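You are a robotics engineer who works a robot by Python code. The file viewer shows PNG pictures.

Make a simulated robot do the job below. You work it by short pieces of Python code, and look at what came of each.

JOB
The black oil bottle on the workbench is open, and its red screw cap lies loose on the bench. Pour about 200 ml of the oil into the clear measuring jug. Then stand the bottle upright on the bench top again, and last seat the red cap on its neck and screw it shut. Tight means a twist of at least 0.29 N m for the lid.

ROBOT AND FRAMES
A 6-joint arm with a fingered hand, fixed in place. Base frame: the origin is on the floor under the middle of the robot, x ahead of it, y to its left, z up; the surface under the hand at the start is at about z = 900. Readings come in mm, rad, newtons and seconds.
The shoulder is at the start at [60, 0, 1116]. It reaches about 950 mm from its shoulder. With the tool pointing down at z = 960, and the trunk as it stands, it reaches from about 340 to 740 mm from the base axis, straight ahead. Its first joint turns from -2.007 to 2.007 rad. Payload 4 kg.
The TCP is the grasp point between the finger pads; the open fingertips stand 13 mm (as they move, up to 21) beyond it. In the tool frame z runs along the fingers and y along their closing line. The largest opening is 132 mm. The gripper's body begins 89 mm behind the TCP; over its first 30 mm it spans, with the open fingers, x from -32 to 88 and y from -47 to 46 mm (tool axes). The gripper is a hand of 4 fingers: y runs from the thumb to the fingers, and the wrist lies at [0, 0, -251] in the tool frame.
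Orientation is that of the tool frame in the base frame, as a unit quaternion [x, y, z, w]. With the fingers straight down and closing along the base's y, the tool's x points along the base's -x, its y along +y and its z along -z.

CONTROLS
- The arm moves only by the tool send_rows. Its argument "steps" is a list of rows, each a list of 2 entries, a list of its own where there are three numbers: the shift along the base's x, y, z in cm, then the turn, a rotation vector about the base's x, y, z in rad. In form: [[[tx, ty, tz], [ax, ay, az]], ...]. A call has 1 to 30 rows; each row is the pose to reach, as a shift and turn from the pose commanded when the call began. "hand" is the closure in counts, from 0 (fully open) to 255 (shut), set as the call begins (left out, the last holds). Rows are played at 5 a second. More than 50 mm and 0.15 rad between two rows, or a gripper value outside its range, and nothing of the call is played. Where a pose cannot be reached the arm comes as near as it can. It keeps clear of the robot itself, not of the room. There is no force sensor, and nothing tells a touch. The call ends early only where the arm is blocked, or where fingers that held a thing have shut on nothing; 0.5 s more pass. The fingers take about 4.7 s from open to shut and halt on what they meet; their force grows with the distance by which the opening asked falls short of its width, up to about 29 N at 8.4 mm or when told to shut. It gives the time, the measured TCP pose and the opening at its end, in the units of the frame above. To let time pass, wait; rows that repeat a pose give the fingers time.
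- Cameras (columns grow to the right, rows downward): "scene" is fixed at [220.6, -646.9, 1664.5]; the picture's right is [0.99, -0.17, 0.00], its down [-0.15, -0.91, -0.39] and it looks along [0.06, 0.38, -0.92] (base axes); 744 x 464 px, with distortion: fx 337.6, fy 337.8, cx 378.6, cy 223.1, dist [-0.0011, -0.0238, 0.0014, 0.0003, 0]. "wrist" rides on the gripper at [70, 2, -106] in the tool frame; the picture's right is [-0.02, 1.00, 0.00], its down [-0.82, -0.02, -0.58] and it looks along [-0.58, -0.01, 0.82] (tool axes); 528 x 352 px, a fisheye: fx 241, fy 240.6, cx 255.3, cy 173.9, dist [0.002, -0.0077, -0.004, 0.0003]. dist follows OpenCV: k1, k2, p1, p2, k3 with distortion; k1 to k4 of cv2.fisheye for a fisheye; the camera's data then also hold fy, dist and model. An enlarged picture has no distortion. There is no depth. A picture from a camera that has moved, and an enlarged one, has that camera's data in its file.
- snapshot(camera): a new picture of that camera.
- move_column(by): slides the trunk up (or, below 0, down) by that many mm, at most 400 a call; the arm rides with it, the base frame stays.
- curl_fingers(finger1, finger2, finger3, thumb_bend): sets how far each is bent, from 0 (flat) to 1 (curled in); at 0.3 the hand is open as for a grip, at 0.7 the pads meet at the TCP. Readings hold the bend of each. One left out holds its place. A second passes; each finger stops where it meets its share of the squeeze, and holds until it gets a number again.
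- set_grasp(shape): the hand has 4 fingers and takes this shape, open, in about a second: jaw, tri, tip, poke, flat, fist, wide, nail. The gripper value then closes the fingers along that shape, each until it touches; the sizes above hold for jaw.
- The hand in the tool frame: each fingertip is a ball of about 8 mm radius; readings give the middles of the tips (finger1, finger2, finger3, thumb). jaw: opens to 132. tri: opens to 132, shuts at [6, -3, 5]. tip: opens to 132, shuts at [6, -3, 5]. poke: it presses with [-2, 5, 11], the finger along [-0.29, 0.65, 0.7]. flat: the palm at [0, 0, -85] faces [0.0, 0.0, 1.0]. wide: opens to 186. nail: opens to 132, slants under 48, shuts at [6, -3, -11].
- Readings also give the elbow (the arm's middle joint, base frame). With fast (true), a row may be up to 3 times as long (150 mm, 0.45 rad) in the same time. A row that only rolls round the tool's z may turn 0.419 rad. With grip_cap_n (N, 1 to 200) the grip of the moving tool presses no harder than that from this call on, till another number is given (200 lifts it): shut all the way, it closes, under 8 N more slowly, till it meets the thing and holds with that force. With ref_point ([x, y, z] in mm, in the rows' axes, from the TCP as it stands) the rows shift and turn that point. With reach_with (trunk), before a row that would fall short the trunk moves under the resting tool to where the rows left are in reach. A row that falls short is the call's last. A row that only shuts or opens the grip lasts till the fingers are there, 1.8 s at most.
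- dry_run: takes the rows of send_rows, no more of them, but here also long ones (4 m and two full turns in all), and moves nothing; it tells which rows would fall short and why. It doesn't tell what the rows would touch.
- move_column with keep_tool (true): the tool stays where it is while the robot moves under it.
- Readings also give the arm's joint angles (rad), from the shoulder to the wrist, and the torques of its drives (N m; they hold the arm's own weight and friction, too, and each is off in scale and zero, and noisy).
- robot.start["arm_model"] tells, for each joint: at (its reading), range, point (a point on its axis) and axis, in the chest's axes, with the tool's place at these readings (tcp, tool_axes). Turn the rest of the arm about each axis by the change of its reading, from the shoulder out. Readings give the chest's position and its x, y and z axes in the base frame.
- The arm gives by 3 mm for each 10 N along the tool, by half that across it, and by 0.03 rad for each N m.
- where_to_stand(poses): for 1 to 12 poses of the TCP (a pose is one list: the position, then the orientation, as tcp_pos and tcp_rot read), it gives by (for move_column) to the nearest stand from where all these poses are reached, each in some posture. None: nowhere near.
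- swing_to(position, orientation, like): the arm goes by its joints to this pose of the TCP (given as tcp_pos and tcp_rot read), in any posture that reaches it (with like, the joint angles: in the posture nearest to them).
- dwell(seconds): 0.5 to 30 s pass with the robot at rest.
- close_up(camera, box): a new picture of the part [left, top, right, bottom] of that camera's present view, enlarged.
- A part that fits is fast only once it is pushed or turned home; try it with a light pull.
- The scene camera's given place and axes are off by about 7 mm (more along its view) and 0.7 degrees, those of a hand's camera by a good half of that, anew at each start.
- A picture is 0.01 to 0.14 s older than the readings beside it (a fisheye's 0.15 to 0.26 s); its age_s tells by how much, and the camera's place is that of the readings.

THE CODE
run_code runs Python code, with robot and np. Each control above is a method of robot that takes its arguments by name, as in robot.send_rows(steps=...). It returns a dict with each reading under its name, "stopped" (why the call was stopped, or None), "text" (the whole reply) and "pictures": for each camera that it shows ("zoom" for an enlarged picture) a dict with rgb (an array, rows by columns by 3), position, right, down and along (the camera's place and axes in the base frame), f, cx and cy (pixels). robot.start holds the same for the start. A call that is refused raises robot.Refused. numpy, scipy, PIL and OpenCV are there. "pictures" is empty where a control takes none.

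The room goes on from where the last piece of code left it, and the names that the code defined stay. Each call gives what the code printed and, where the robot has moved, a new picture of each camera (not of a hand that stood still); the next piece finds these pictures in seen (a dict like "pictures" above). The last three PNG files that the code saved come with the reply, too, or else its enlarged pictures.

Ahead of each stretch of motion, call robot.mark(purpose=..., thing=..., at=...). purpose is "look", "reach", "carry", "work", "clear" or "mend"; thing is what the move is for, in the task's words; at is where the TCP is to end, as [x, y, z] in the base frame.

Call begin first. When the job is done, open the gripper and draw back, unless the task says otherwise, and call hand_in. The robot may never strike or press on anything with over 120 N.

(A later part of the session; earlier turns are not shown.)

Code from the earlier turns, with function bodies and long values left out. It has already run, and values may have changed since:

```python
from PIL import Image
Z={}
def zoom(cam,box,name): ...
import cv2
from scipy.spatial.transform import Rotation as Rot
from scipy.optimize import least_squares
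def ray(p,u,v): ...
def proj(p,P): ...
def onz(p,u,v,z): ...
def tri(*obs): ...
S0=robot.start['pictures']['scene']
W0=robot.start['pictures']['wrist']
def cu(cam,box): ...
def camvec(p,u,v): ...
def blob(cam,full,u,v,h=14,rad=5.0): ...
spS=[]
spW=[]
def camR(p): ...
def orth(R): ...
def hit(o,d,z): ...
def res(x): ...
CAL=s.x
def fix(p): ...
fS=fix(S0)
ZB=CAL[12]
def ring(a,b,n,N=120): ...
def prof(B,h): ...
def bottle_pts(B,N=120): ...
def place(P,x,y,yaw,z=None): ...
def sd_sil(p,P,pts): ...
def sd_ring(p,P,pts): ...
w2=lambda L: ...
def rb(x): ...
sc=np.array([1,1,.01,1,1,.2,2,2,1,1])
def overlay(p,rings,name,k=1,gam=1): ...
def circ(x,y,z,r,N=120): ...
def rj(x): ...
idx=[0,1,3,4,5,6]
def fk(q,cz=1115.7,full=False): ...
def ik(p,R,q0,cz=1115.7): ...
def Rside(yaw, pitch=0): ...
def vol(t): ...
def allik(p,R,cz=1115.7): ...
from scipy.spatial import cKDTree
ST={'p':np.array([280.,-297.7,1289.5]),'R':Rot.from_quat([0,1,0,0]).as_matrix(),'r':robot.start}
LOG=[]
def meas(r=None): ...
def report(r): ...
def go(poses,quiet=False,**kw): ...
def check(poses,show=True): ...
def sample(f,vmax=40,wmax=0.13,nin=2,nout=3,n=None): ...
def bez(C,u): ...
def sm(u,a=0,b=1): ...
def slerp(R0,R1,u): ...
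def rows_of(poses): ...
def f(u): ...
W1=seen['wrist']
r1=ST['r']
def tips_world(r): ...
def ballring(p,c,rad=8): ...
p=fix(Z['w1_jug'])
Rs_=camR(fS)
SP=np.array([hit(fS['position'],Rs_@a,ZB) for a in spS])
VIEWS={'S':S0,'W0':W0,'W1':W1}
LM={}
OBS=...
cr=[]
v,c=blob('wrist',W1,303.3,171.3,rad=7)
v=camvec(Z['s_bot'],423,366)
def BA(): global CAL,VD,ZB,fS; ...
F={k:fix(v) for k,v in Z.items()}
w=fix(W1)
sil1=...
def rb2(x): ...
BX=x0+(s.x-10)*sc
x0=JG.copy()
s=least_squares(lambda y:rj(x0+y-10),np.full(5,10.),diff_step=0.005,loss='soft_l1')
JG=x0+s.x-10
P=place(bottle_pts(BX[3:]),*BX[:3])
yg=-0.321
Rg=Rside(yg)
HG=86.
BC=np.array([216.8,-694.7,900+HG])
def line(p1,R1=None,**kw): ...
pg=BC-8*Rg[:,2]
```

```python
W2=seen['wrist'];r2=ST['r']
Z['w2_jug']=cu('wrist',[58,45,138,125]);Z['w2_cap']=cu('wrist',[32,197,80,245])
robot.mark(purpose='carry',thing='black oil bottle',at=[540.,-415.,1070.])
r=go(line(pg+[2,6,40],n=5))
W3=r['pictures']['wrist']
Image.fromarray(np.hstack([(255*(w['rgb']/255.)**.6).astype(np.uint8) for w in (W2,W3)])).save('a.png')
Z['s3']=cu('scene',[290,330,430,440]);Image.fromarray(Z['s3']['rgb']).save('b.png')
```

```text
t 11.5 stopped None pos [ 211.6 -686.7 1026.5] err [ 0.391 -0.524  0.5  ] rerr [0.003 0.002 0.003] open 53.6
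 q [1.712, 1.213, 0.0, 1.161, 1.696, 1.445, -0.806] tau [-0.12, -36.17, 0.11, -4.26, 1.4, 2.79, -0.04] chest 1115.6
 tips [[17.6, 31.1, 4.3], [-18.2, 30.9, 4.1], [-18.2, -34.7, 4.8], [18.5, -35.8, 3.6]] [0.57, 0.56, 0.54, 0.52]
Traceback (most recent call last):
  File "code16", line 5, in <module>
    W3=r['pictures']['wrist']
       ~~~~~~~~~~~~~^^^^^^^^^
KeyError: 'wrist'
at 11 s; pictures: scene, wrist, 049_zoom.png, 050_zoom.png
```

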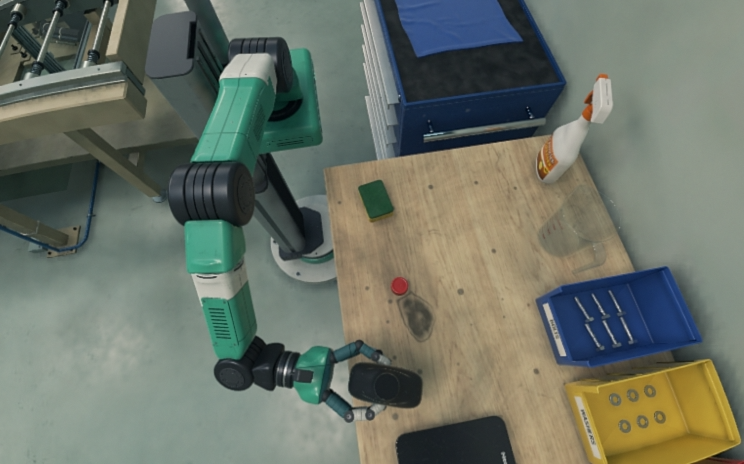

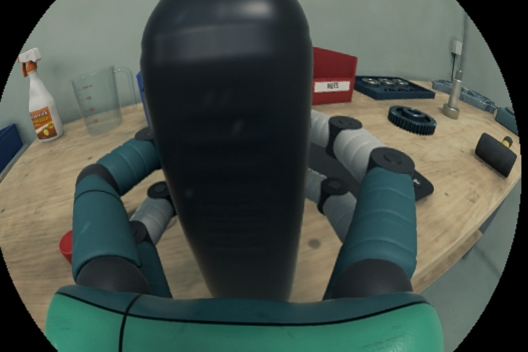

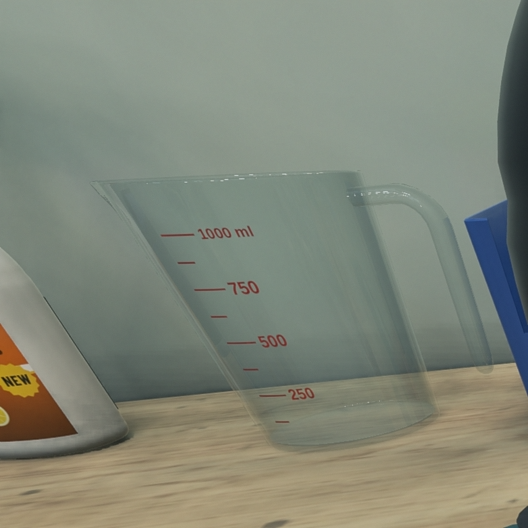

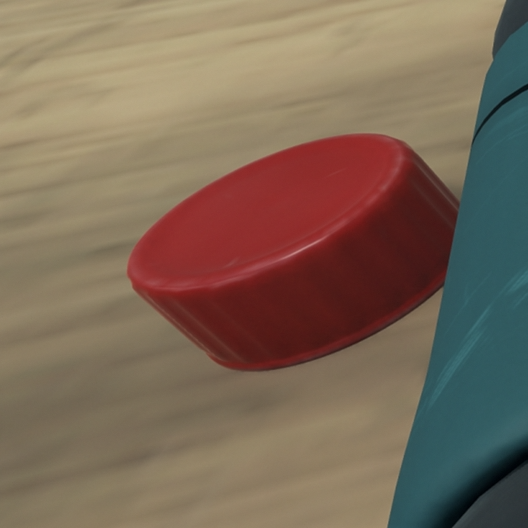

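```python
W3=seen['wrist'];r3=ST['r']
for i in range(3):
    s_=robot.snapshot(camera='scene');print(s_.get('time'),s_.get('joint torques'))
Z['s3']=cu('scene',[340,350,430,420]);F['s3']=fix(Z['s3']);F['s2_hand']=fix(Z['s2_hand'])
p,R=meas(r2);m=onz(F['s2_hand'],473,248,ZB+BX[9]);mT=R.T@(m-p);print('mouth in tool',mT)
p,R=meas(r3);m=p+R@mT
overlay(F['s3'],[circ(*m,BX[8])],'a.png',1,.6)
for r_ in (r1,LOG[1][2],r2,r3):
    q=np.array(r_['joint angles'])[idx];pp,RR,pts,axs=fk(q,1115.7,True)
    print(pp-r_['tcp_pos'],np.cross(axs,pp+9*RR[:,2]-pts)[:,2],np.array(r_['joint torques'])[idx])
BT=bottle_pts(BX[3:]).reshape(-1,3);BT=np.c_[BT[:,2]-BX[9]+mT[0],-BT[:,1]+mT[1],BT[:,0]+mT[2]]
lipT=mT+[0,0,BX[8]]
YP=-0.22;dP=np.array([np.cos(YP),np.sin(YP),0]);JC=np.array([693.5,-449.5,1043.5]);rim=cKDTree(circ(*JC,JG[3],200))
for t in range(30,100,5):
    R=Rside(YP,np.radians(t))
    for h in range(160,0,-1):
        p=JC-26*dP+[0,0,h]-R@lipT
        if rim.query(BT@R.T+p)[0].min()<12:break
    print(t,h,p.round(0),[q.round(2) for q,ok in allik(p,R) if q[4]>0])
```

```text
None None
None None
None None
mouth in tool [121.757  -6.68    8.026]
[-0.068 -0.669  0.585] [  -0.    -623.708 -239.114  169.988  197.157   -0.   ] [ -0.12 -31.58  -2.34   0.48   1.12  -0.09]
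[ 0.477  0.722 -0.878] [  -0.    -664.809 -278.299  176.686  190.112    0.   ] [ -0.38 -30.98  -2.9    0.49   1.17  -0.05]
[ 0.394  1.054 -0.888] [  -0.    -664.484 -278.1    176.291  190.483    0.   ] [ -0.59 -30.15  -2.15   0.05   1.35  -0.08]
[ 0.857  0.575 -0.311] [  -0.    -659.436 -281.249  177.993  188.721    0.   ] [ -0.12 -36.17  -4.26   1.4    2.79  -0.04]
30 160 [ 586. -432. 1111.] [array([ 0.89,  0.61,  1.72,  1.76,  0.58, -0.6 ])]
35 138 [ 578. -431. 1096.] [array([ 0.88,  0.61,  1.7 ,  1.59,  0.53, -0.45])]
40 123 [ 572. -429. 1089.] [array([ 0.87,  0.6 ,  1.67,  1.36,  0.5 , -0.22])]
45 109 [ 565. -428. 1084.] [array([0.86, 0.6 , 1.63, 1.11, 0.5 , 0.03])]
50 97 [ 560. -426. 1081.] [array([0.85, 0.6 , 1.58, 0.85, 0.53, 0.28])]
55 88 [ 555. -425. 1082.] [array([0.84, 0.61, 1.51, 0.63, 0.6 , 0.5 ])]
60 80 [ 552. -425. 1084.] [array([0.82, 0.63, 1.43, 0.46, 0.69, 0.67])]
65 74 [ 549. -424. 1089.] [array([0.81, 0.65, 1.33, 0.33, 0.81, 0.8 ])]
70 66 [ 547. -424. 1091.] [array([0.79, 0.69, 1.23, 0.23, 0.94, 0.89])]
75 58 [ 546. -423. 1094.] [array([0.77, 0.73, 1.11, 0.15, 1.08, 0.96])]
80 50 [ 545. -423. 1097.] [array([0.75, 0.79, 0.96, 0.09, 1.24, 1.02])]
85 43 [ 546. -423. 1101.] [array([0.73, 0.88, 0.77, 0.04, 1.42, 1.05])]
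90 36 [ 548. -424. 1105.] [array([ 0.72,  1.02,  0.45, -0.  ,  1.67,  1.08])]
95 30 [ 550. -424. 1109.] []
at 11 s; pictures: a.png
```

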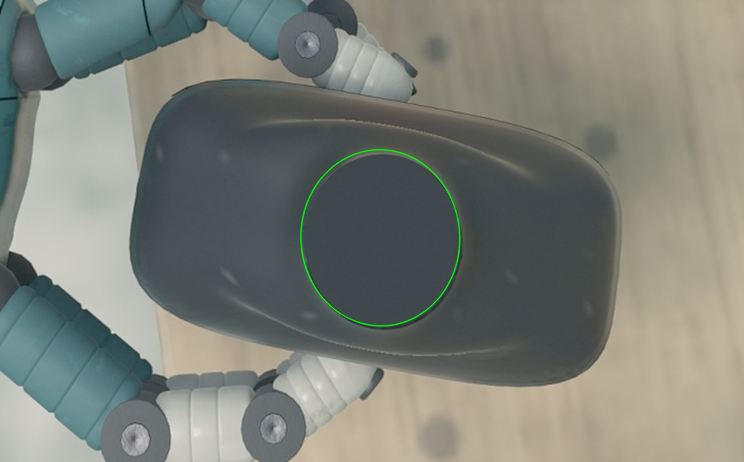

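```python
Rtb=Rot.from_euler('z',-0.026).as_matrix()   # bottle's axes in the tool
mT=np.array([121.7,-6.0,8.3])
BT=bottle_pts(BX[3:]).reshape(-1,3);BT=np.c_[BT[:,2]-BX[9],-BT[:,1],BT[:,0]]@Rtb.T+mT
lipT=mT+[0,0,BX[8]]
def pour(t):
    h=np.interp(t,[35,40,45,50,55,60,65,70,75,80,85,90,95],[138,123,109,97,88,80,73,66,58,50,43,36,30])+3
    R=Rside(YP,np.radians(t))@Rtb.T
    return JC-26*dP+[0,0,h]-R@lipT,R
pa,Ra=ST['p'].copy(),ST['R'].copy();pe,Re=pour(48)
def f(u):
    s=sm(u,0,.6);t=48*np.clip((u-.45)/.55,0,1)**1.5
    return bez([pa,pa+[40,60,65],pe-110*dP+[-20,-40,15],pe],u),Rside(yg+(YP-yg)*s,np.radians(t))@slerp(np.eye(3),Rtb.T,s)
path=sample(f,vmax=26,wmax=0.075,nin=3,nout=4);check(path)
jugP=cKDTree(np.vstack([circ(JC[0],JC[1],z,np.interp(z,[900,1043.5],[50,60]),100) for z in np.linspace(900,1043.5,30)]))
cl=[int(jugP.query(BT@R.T+p)[0].min()) for p,R in path];print(len(path),cl)
d=robot.dry_run(steps=rows_of(path));print(d['text'])
if 'would fall short' not in d['text'] and min(cl)>=12 and len(path)<=30:
    robot.mark(purpose='carry',thing='black oil bottle',at=list(map(float,pe)))
    r=go(path);TILT=48
    zoom('scene',[500,160,650,285],'a')
```

```text
[ 214. -682. 1030.] d 6 0.000 [ 1.71  1.2   1.19  1.7   1.45 -0.83] dq 0.03 
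[ 220. -674. 1037.] d 13 0.003 [ 1.7   1.16  1.25  1.71  1.45 -0.85] dq 0.06 
[ 231. -661. 1046.] d 19 0.007 [ 1.69  1.12  1.33  1.72  1.45 -0.88] dq 0.08 
[ 246. -643. 1056.] d 25 0.013 [ 1.67  1.07  1.42  1.73  1.45 -0.92] dq 0.09 
[ 262. -625. 1064.] d 25 0.014 [ 1.64  1.02  1.5   1.75  1.45 -0.96] dq 0.08 
[ 279. -607. 1070.] d 25 0.014 [ 1.61  0.98  1.58  1.76  1.45 -0.99] dq 0.08 
[ 297. -590. 1075.] d 25 0.014 [ 1.58  0.95  1.65  1.78  1.44 -1.02] dq 0.07 
[ 315. -573. 1079.] d 25 0.012 [ 1.55  0.92  1.71  1.81  1.44 -1.06] dq 0.06 
[ 334. -556. 1083.] d 25 0.011 [ 1.51  0.89  1.77  1.83  1.44 -1.09] dq 0.06 
[ 353. -539. 1086.] d 25 0.022 [ 1.47  0.85  1.83  1.86  1.41 -1.11] dq 0.06 
[ 372. -524. 1088.] d 25 0.038 [ 1.43  0.81  1.88  1.88  1.36 -1.12] dq 0.05 
[ 391. -509. 1090.] d 24 0.048 [ 1.38  0.77  1.92  1.9   1.3  -1.12] dq 0.06 
[ 409. -495. 1091.] d 23 0.054 [ 1.33  0.73  1.95  1.92  1.23 -1.11] dq 0.07 
[ 427. -483. 1091.] d 22 0.059 [ 1.28  0.68  1.97  1.93  1.14 -1.08] dq 0.08 
[ 445. -471. 1092.] d 21 0.063 [ 1.23  0.65  1.98  1.93  1.05 -1.05] dq 0.09 
[ 462. -461. 1092.] d 20 0.065 [ 1.17  0.61  1.98  1.93  0.96 -0.99] dq 0.10 
[ 478. -452. 1092.] d 19 0.067 [ 1.12  0.59  1.96  1.9   0.86 -0.92] dq 0.10 
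[ 494. -444. 1091.] d 18 0.069 [ 1.07  0.57  1.93  1.84  0.76 -0.83] dq 0.10 
[ 509. -438. 1090.] d 16 0.070 [ 1.02  0.55  1.89  1.76  0.67 -0.7 ] dq 0.13 
[ 523. -433. 1089.] d 15 0.071 [ 0.97  0.55  1.83  1.62  0.59 -0.54] dq 0.17 
[ 537. -428. 1088.] d 14 0.071 [ 0.93  0.56  1.77  1.44  0.53 -0.32] dq 0.22 
[ 548. -426. 1087.] d 11 0.057 [ 0.9   0.57  1.71  1.25  0.5  -0.11] dq 0.21 
[ 555. -424. 1086.] d 8 0.043 [0.87 0.58 1.66 1.1  0.5  0.05] dq 0.17 
[ 560. -423. 1086.] d 5 0.029 [0.86 0.59 1.62 1.   0.5  0.17] dq 0.11 
[ 563. -423. 1086.] d 2 0.014 [0.85 0.59 1.6  0.94 0.51 0.22] dq 0.05 
25 [412, 402, 387, 365, 342, 319, 296, 272, 249, 226, 204, 184, 164, 145, 127, 109, 93, 77, 63, 49, 36, 27, 20, 16, 14]
every row is in reach
fingertips at the last pose, as now bent (base frame): [[571.0, -458.0, 1094.0], [545.0, -451.0, 1070.0], [561.0, -387.0, 1070.0], [587.0, -393.0, 1095.0]]
t 17.0 stopped None pos [ 562.1 -424.2 1085.2] err [-0.505 -1.066 -0.434] rerr [-0.003 -0.001 -0.   ] open 53.5
 q [0.853, 0.592, 0.0, 1.606, 0.951, 0.508, 0.211] tau [-0.47, -29.3, -0.1, -5.04, 0.63, -0.36, -0.1] chest 1115.7
 tips [[17.5, 29.5, 4.5], [-18.2, 30.9, 4.1], [-18.2, -34.7, 4.8], [18.5, -35.8, 3.6]] [0.57, 0.56, 0.54, 0.52]
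a (462, 744, 3) {'position': array([ 220.6, -646.9, 1664.5]), 'right': array([ 0.986, -0.167,  0.   ]), 'down': array([-0.154, -0.91 , -0.385]), 'along': array([ 0.064,  0.38 , -0.923]), 'f': 1233.7, 'cx': -351.7, 'cy': 234.4, 'age_s': 0.031}
at 17 s; pictures: scene, wrist, a.png
```

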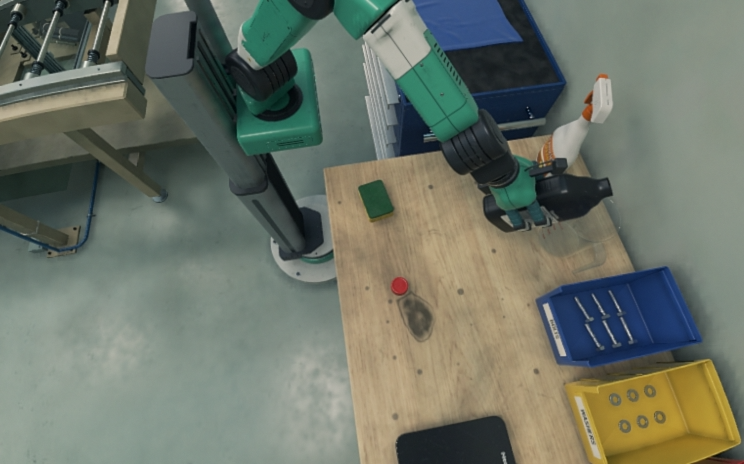

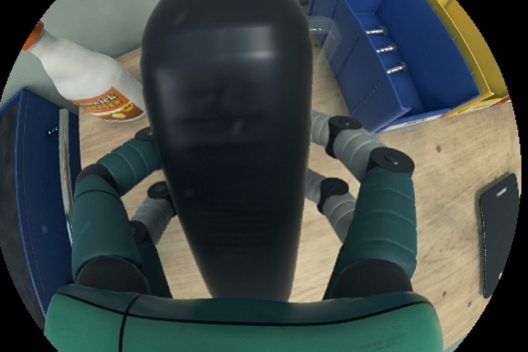

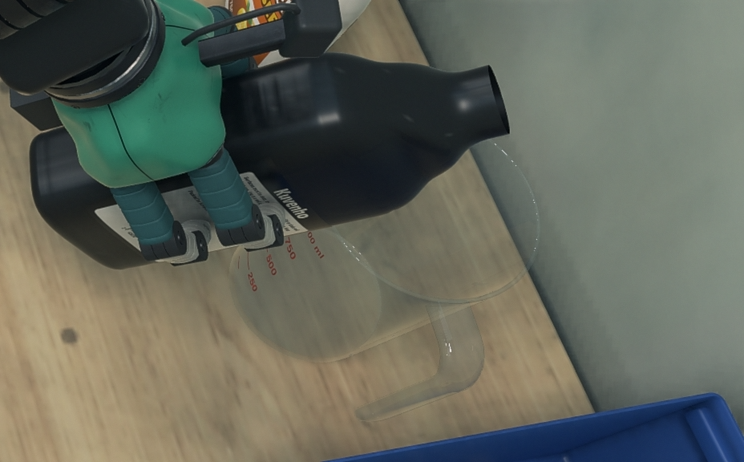

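```python
Z['jug_empty2']=cu('scene',[530,212,590,262])
def lvl(ml):  # height of the oil surface for ml, from the jug's marks
    return np.polyval(np.polyfit([250,500,750,1000],[LM[k][2] for k in('250','500','750','1000')],3),ml)
print([(v,round(lvl(v),1)) for v in(0,125,200,250)])
def show_pour(name='a.png'):
    p=fix(cu('scene',[500,160,650,285]));pp,R=meas();Bw=(BT@R.T+pp).reshape(-1,120,3);lip=pp+R@lipT
    overlay(p,[Bw[-1],Bw[0],circ(*JG[:4]),np.array([lip,[lip[0],lip[1],JC[2]]])],name,2,.8);print('lip',lip-JC)
show_pour()
rin=lambda z:np.interp(z,[900,1043.5],[JG[4],JG[3]])
p=fix(Z['jug_empty2']);overlay(p,[circ(JG[0],JG[1],lvl(v),rin(lvl(v))) for v in (0,125,250)],'b.png',2)
```

```text
[(0, np.float64(903.2)), (125, np.float64(920.1)), (200, np.float64(929.8)), (250, np.float64(936.1))]
lip [-25.919   4.787 104.492]
at 17 s; pictures: a.png, b.png
```

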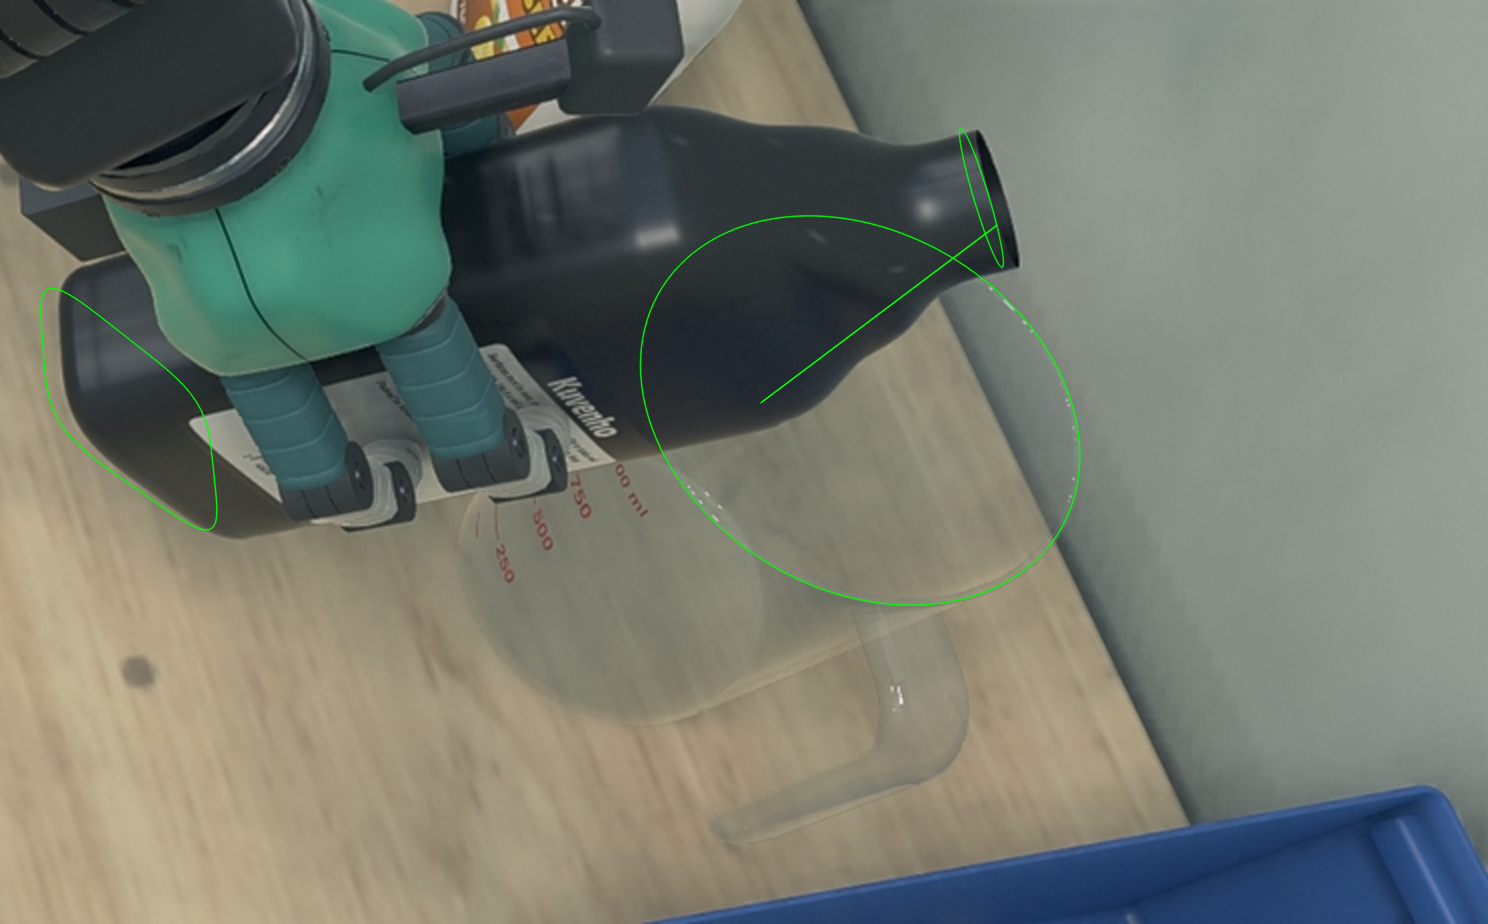

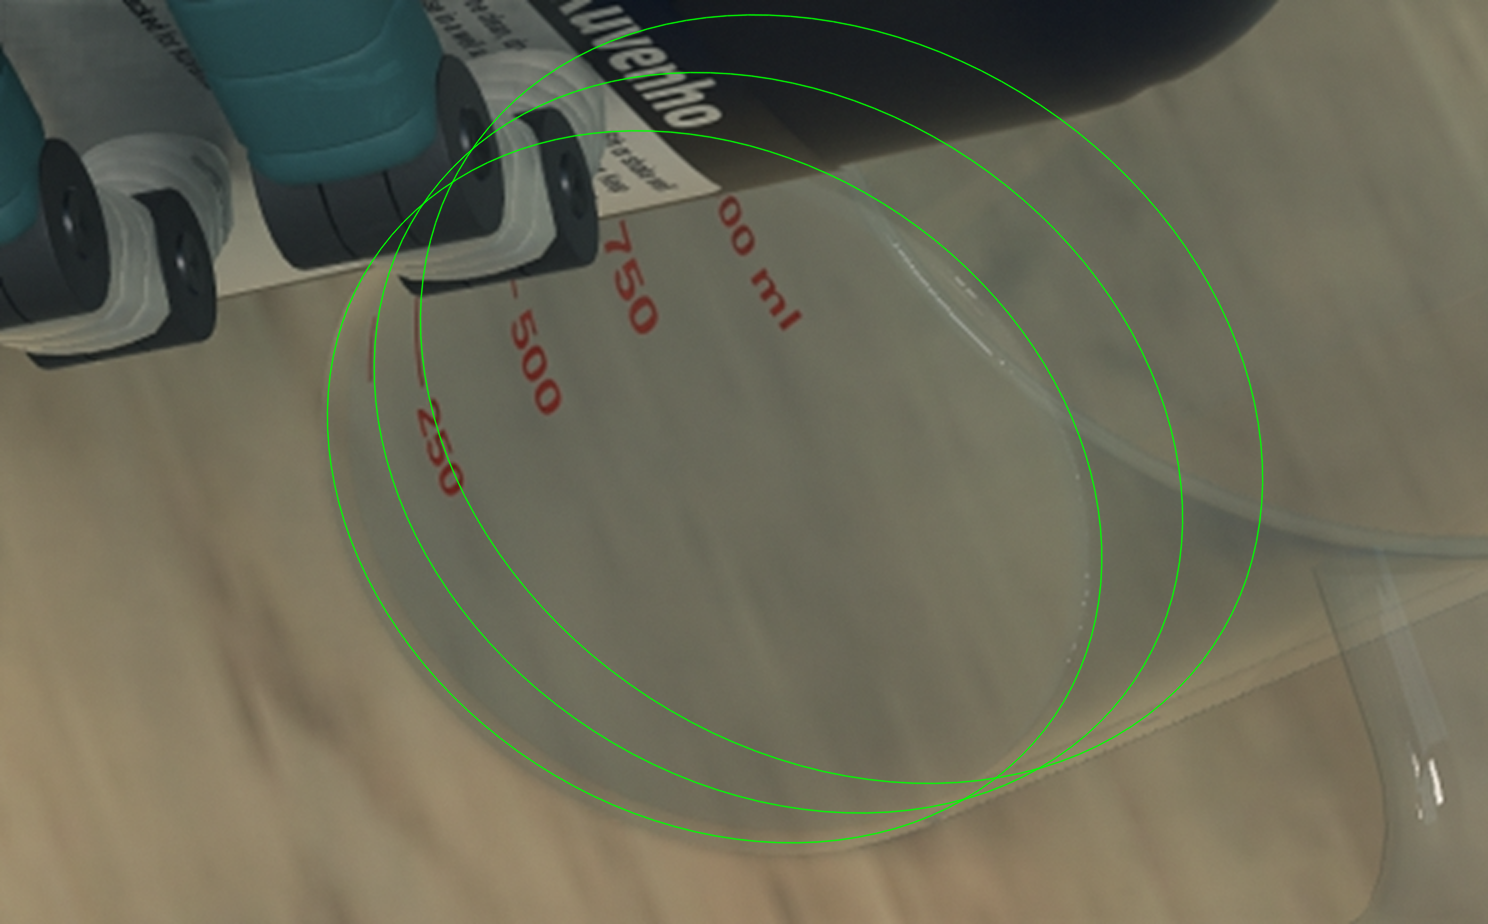

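```python
JCs=JC.copy();JC=JC+[-4,0,0]
def tilt(t1,n,hold=0,quiet=False):
    global TILT
    off=ST['p']-pour(TILT)[0];P=[]
    for u in np.arange(1,n+1)/n:
        p,R=pour(TILT+(t1-TILT)*u);P.append((p+off*(1-u),R))
    r=go(P+[P[-1]]*hold,quiet=quiet);TILT=t1;return r
def look():
    a=cu('scene',[520,170,640,270]);b=cu('scene',[530,212,590,262])
    Image.fromarray(a['rgb']).save('a.png');Image.fromarray(b['rgb']).save('b.png');return b
robot.mark(purpose='work',thing='pour oil into the measuring jug',at=list(map(float,pour(76)[0])))
tilt(62,9);b=look()
```

```text
t 19.2 stopped None pos [ 546.8 -421.4 1089.8] err [-0.127 -0.878  0.899] rerr [-0.001  0.004  0.002] open 53.5
 q [0.815, 0.62, 0.0, 1.412, 0.398, 0.737, 0.754] tau [0.24, -30.65, 0.01, -5.41, 0.49, -1.01, -0.14] chest 1115.6
 tips [[17.5, 29.5, 4.5], [-18.2, 30.9, 4.1], [-18.2, -34.7, 4.8], [18.5, -35.8, 3.6]] [0.57, 0.56, 0.54, 0.52]
at 19 s; pictures: scene, wrist, a.png, b.png
```

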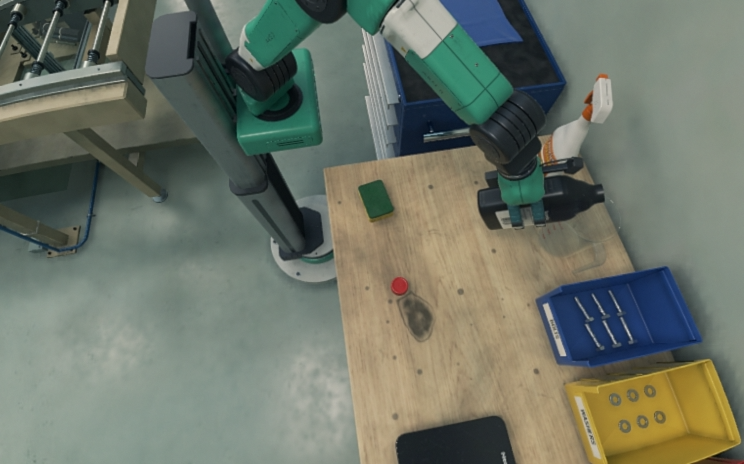

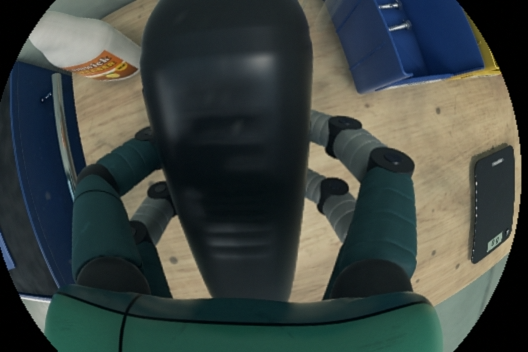

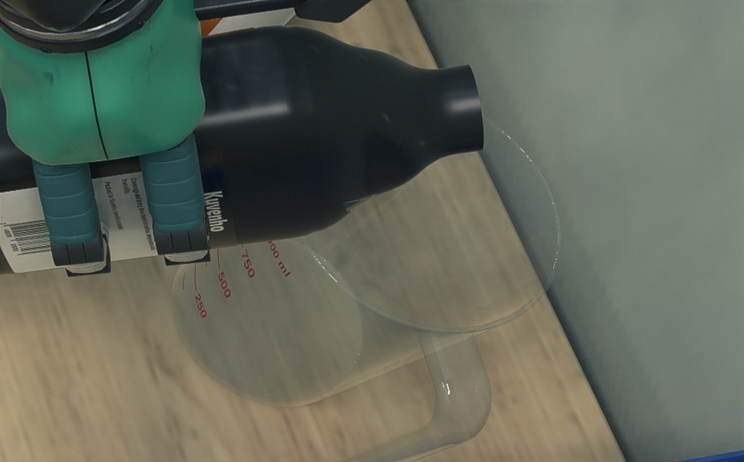

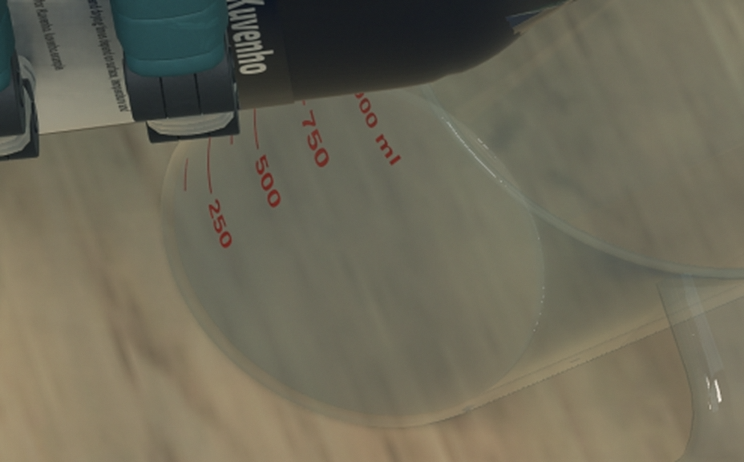

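```python
Z['jug_empty3']=b
tilt(69,7);b=look()
```

```text
t 21.0 stopped None pos [ 543.  -421.4 1091.9] err [-0.657 -1.609 -2.019] rerr [-0.003  0.003  0.001] open 52.9
 q [0.791, 0.663, 0.0, 1.269, 0.243, 0.911, 0.906] tau [-0.46, -30.51, 0.07, -5.45, 0.26, -0.81, -0.07] chest 1115.7
 tips [[17.5, 29.5, 4.5], [-16.7, 31.0, 4.6], [-18.2, -34.7, 4.8], [18.5, -35.8, 3.6]] [0.57, 0.56, 0.54, 0.52]
at 21 s; pictures: scene, wrist, a.png, b.png
```

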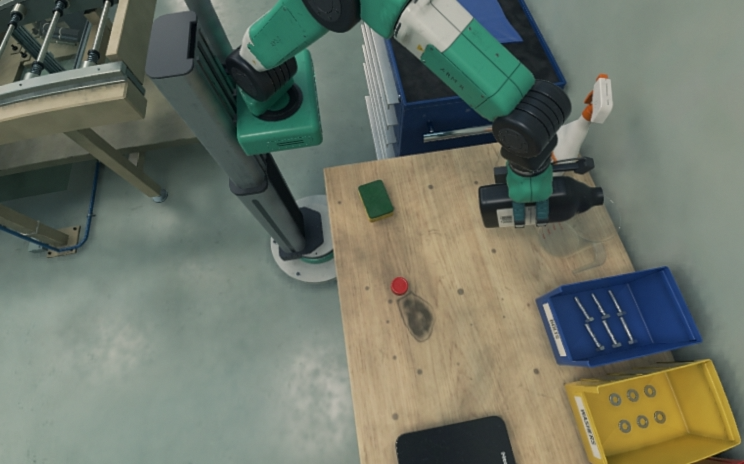

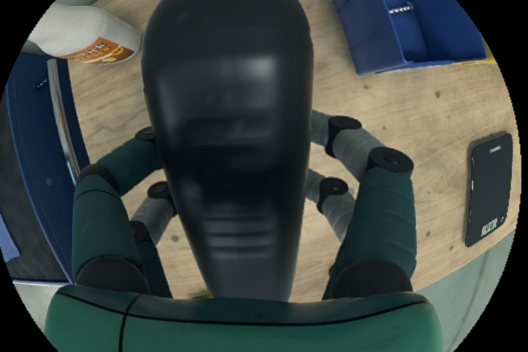

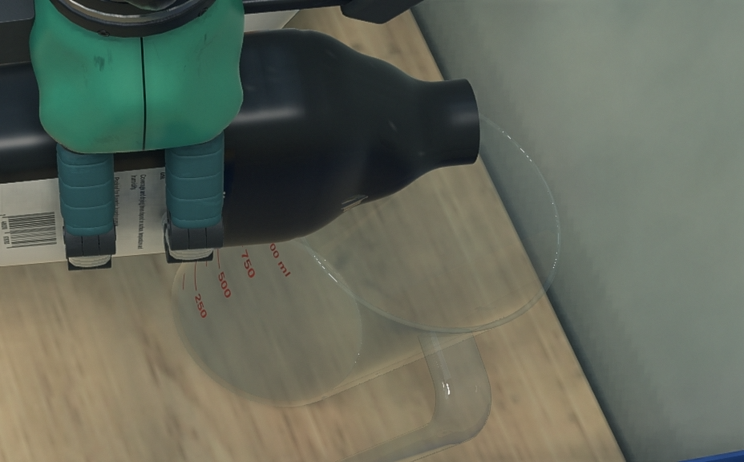

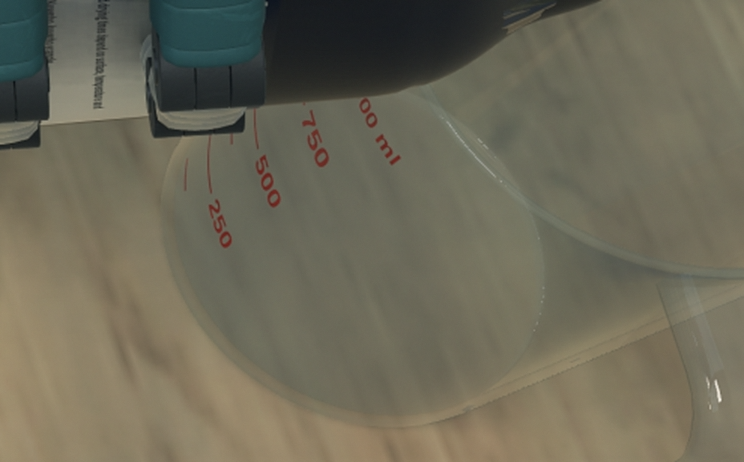

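```python
Z['jug_empty3']=b
tilt(74,6);b=look()
```

```text
t 26.2 stopped None pos [ 543.  -419.1 1097. ] err [0.587 0.413 0.101] rerr [-0.001  0.001 -0.001] open 52.9
 q [0.773, 0.705, 0.0, 1.154, 0.168, 1.051, 0.977] tau [-0.33, -31.13, 0.16, -5.37, 0.06, -0.53, -0.08] chest 1116.1
 tips [[17.8, 30.3, 4.8], [-16.7, 31.0, 4.6], [-18.2, -34.7, 4.8], [18.5, -35.8, 3.6]] [0.57, 0.56, 0.54, 0.52]
at 26 s; pictures: scene, wrist, a.png, b.png
```

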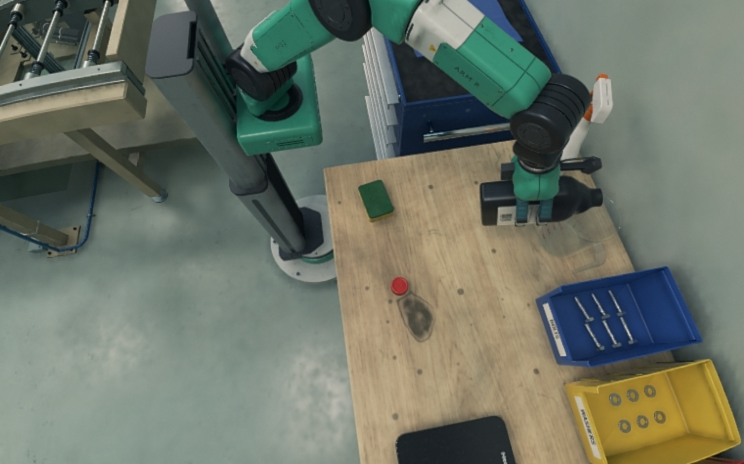

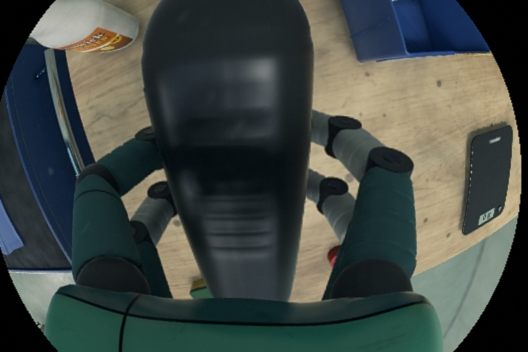

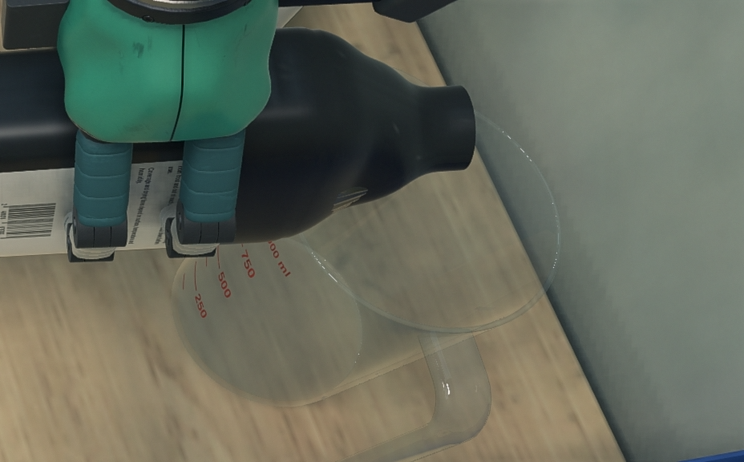

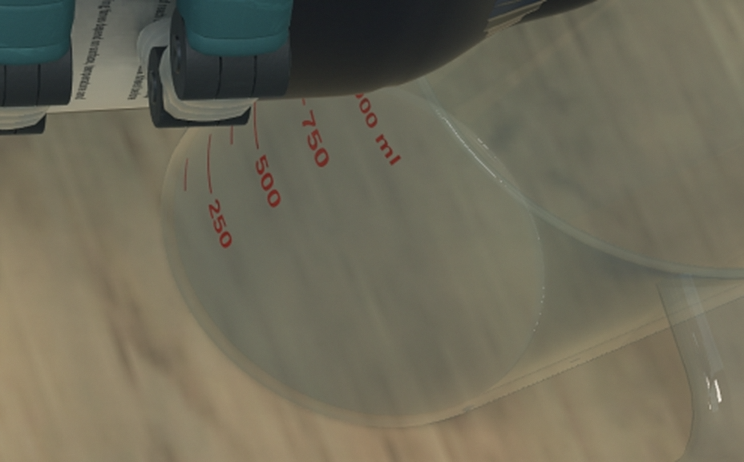

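```python
b2=cu('scene',[530,212,590,262])
d=b2['rgb'].astype(float)-Z['jug_empty3']['rgb'].astype(float)
Image.fromarray(np.vstack([b2['rgb'],np.clip(128+6*cv2.GaussianBlur(d,(0,0),1.5),0,255).astype(np.uint8)])).save('d.png')
c=cu('scene',[560,185,615,225]);Image.fromarray((255*(c['rgb']/255.)**.7).astype(np.uint8)).save('c.png')
show_pour()
print(robot.snapshot(camera='scene')['text'])
```

```text
lip [-24.803   5.96   62.575]
taken
at 31 s; pictures: d.png, c.png, a.png
```

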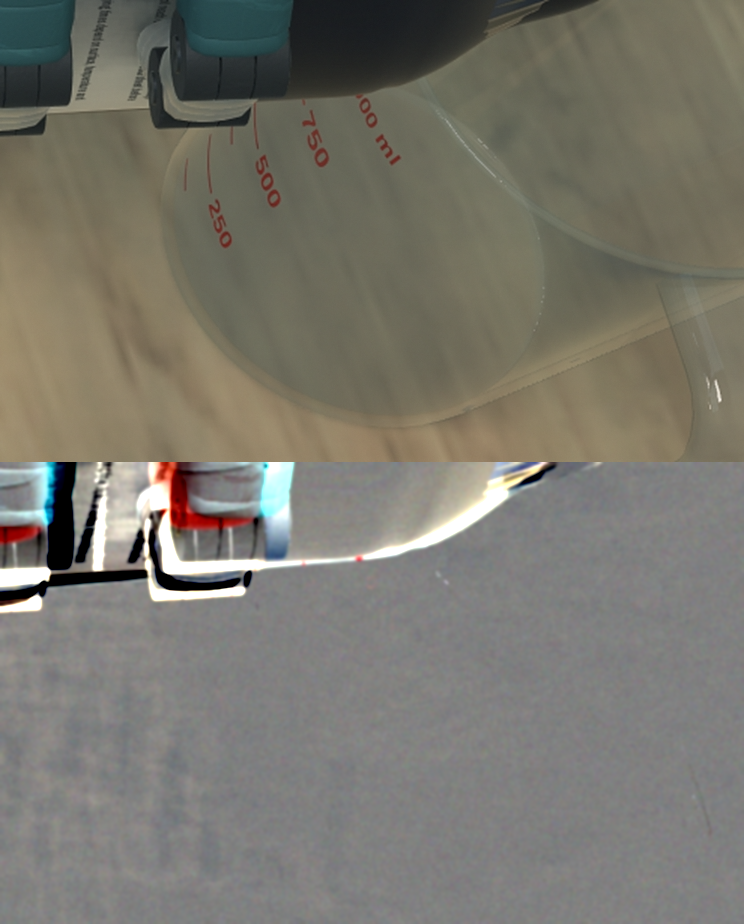

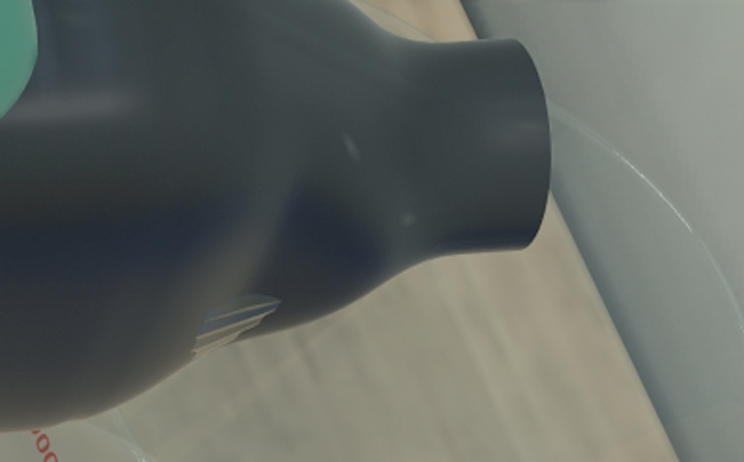

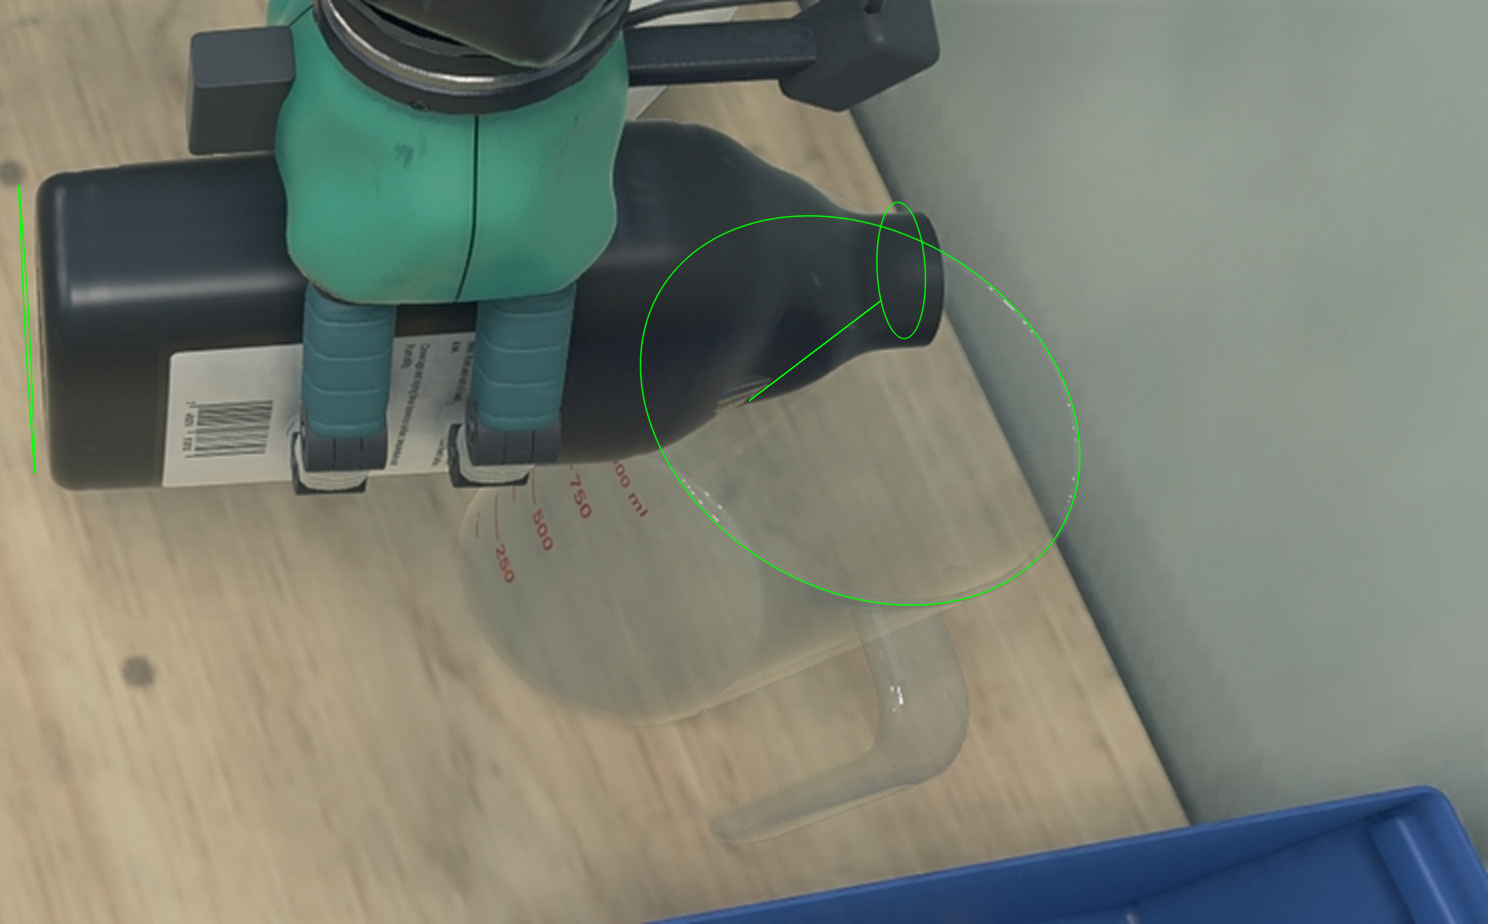

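```python
Z['jug_empty3']=b2
tilt(79,6);b=look()
```

```text
t 36.7 stopped None pos [ 542.6 -419.6 1099.5] err [ 0.508 -0.159 -0.248] rerr [0.003 0.    0.001] open 52.9
 q [0.756, 0.764, 0.0, 1.012, 0.106, 1.201, 1.03] tau [0.32, -33.35, 0.24, -4.98, 0.13, -0.52, -0.1] chest 1116.1
 tips [[17.8, 30.3, 4.8], [-16.7, 31.0, 4.6], [-18.2, -34.7, 4.8], [18.5, -35.8, 3.6]] [0.57, 0.56, 0.54, 0.52]
at 37 s; pictures: scene, wrist, a.png, b.png
```

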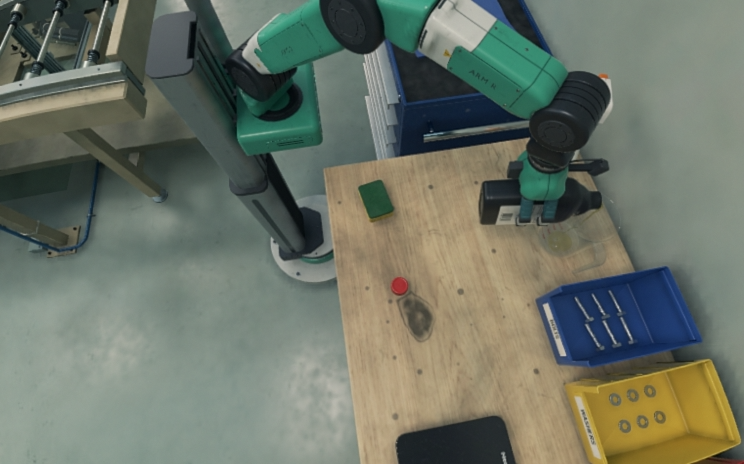

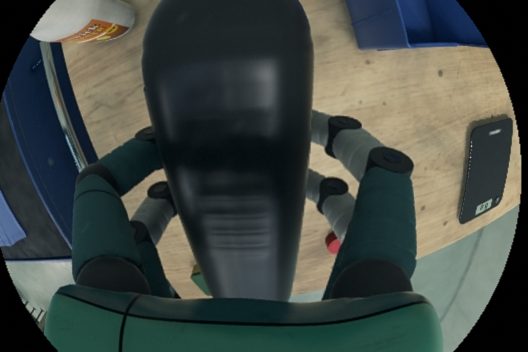

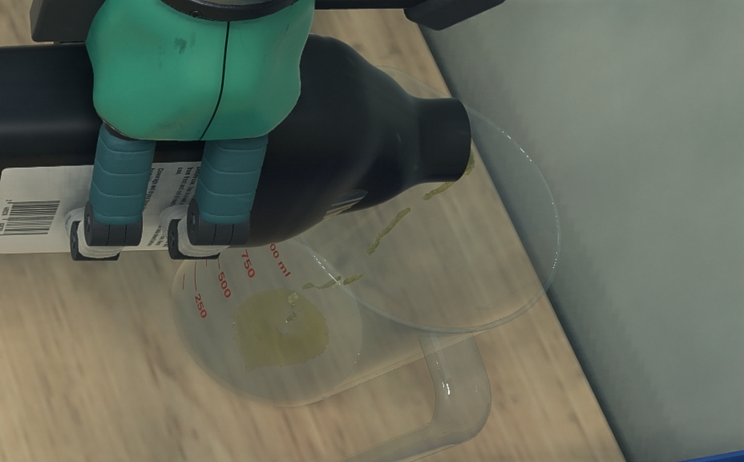

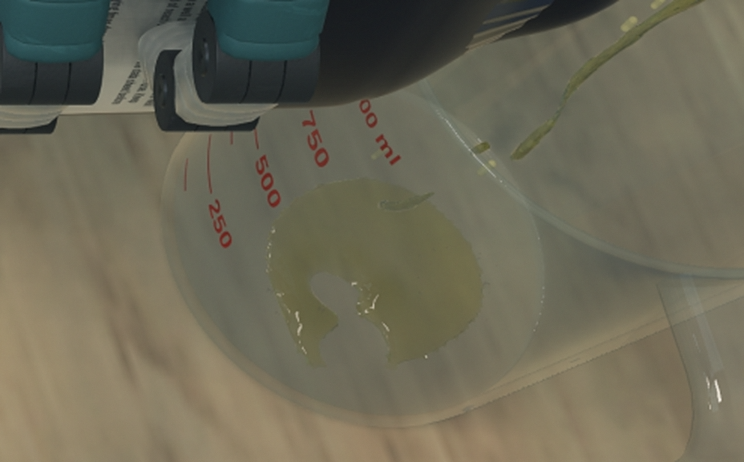

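```python
b0=cu('scene',[530,212,590,262]);Image.fromarray(b0['rgb']).save('c.png')
tilt(83,5);b=look()
```

```text
t 42.3 stopped None pos [ 542.5 -420.8 1103.3] err [ 0.    -1.268  0.677] rerr [-0.002  0.004 -0.001] open 52.9
 q [0.738, 0.824, 0.0, 0.873, 0.058, 1.34, 1.068] tau [-0.22, -33.8, -0.02, -4.74, 0.01, -0.32, -0.11] chest 1116.1
 tips [[17.8, 30.3, 4.8], [-16.7, 31.0, 4.6], [-18.2, -34.7, 4.8], [18.5, -35.8, 3.6]] [0.57, 0.56, 0.54, 0.52]
at 42 s; pictures: scene, wrist, c.png, a.png, b.png
```

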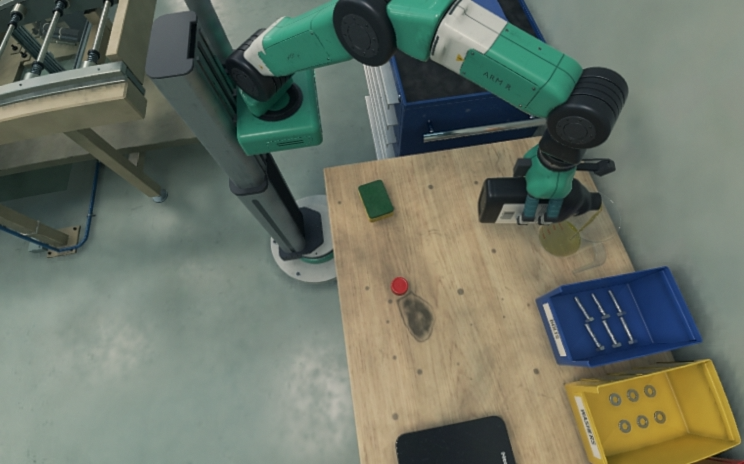

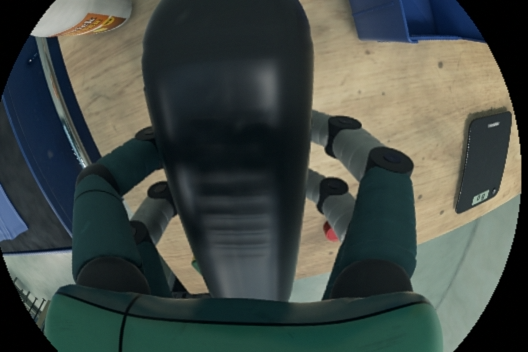

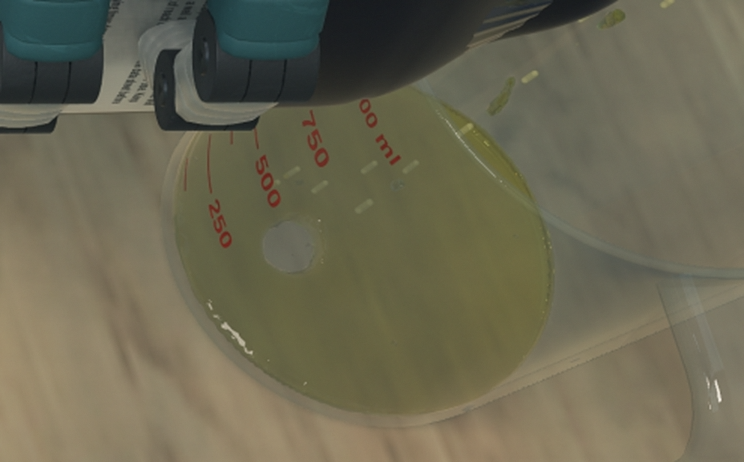

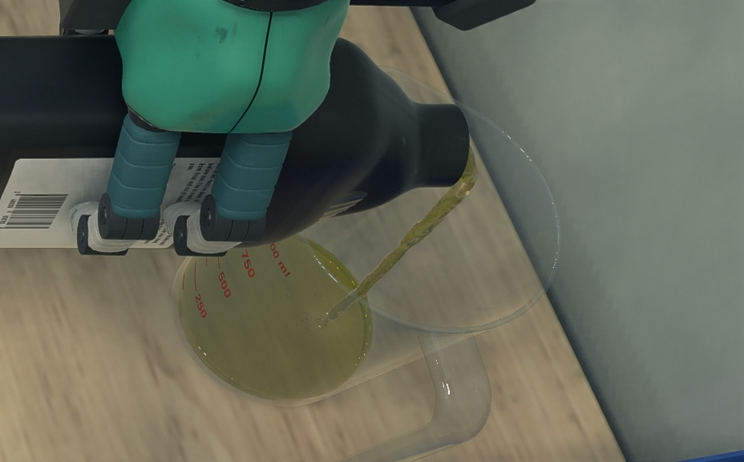

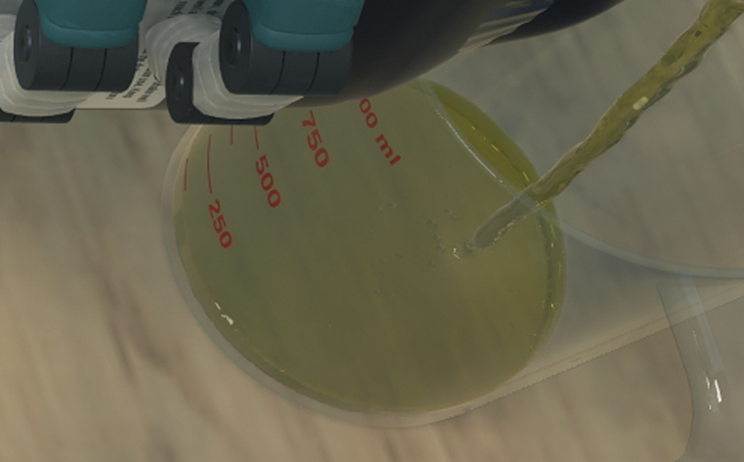

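```python
from scipy.ndimage import map_coordinates
VS=np.arange(0,330,2.);ZS=lvl(VS)
def level(b,angs=np.radians([-60,-50,-40,-30,-20,-10,0,20,40,50,60]),wall=1.9):
    p=fix(b);im=cv2.GaussianBlur(b['rgb'].astype(np.float32),(0,0),1.0);y=1-im[...,2]/im[...,1];out=[]
    for a in angs:
        rr=rin(ZS)-wall;uv=proj(p,np.c_[JG[0]+rr*np.cos(a),JG[1]+rr*np.sin(a),ZS]);v=map_coordinates(y,uv[:,::-1].T,order=1)
        k=np.argmax(v<(np.median(v[:6])+np.median(v[-25:]))/2);out.append(VS[k])
    return np.array(out)
print('before',level(b0),level(b))
b=cu('scene',[530,212,590,262]);L=level(b);print(L);v=np.median(L)
overlay(fix(b),[circ(JG[0],JG[1],lvl(v),rin(lvl(v))-1.9)],'a.png',1);Image.fromarray(b['rgb']).save('b.png')
print(robot.dry_run(steps=rows_of([pour(t) for t in (85,87,88,89,90,91)]))['text'])
```

```text
before [48. 44. 40. 32. 30. 32. 26. 26. 24. 20. 12.] [ 88.  78.  76.  72.  68.  64. 124.  62.  62.  58.  34.]
[134. 124. 120. 114. 104. 116. 118. 112. 108. 110.  66.]
every row is in reach
fingertips at the last pose, as now bent (base frame): [[555.0, -454.0, 1103.0], [520.0, -446.0, 1104.0], [536.0, -382.0, 1104.0], [571.0, -390.0, 1104.0]]
at 47 s; pictures: scene, wrist, a.png, b.png
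```

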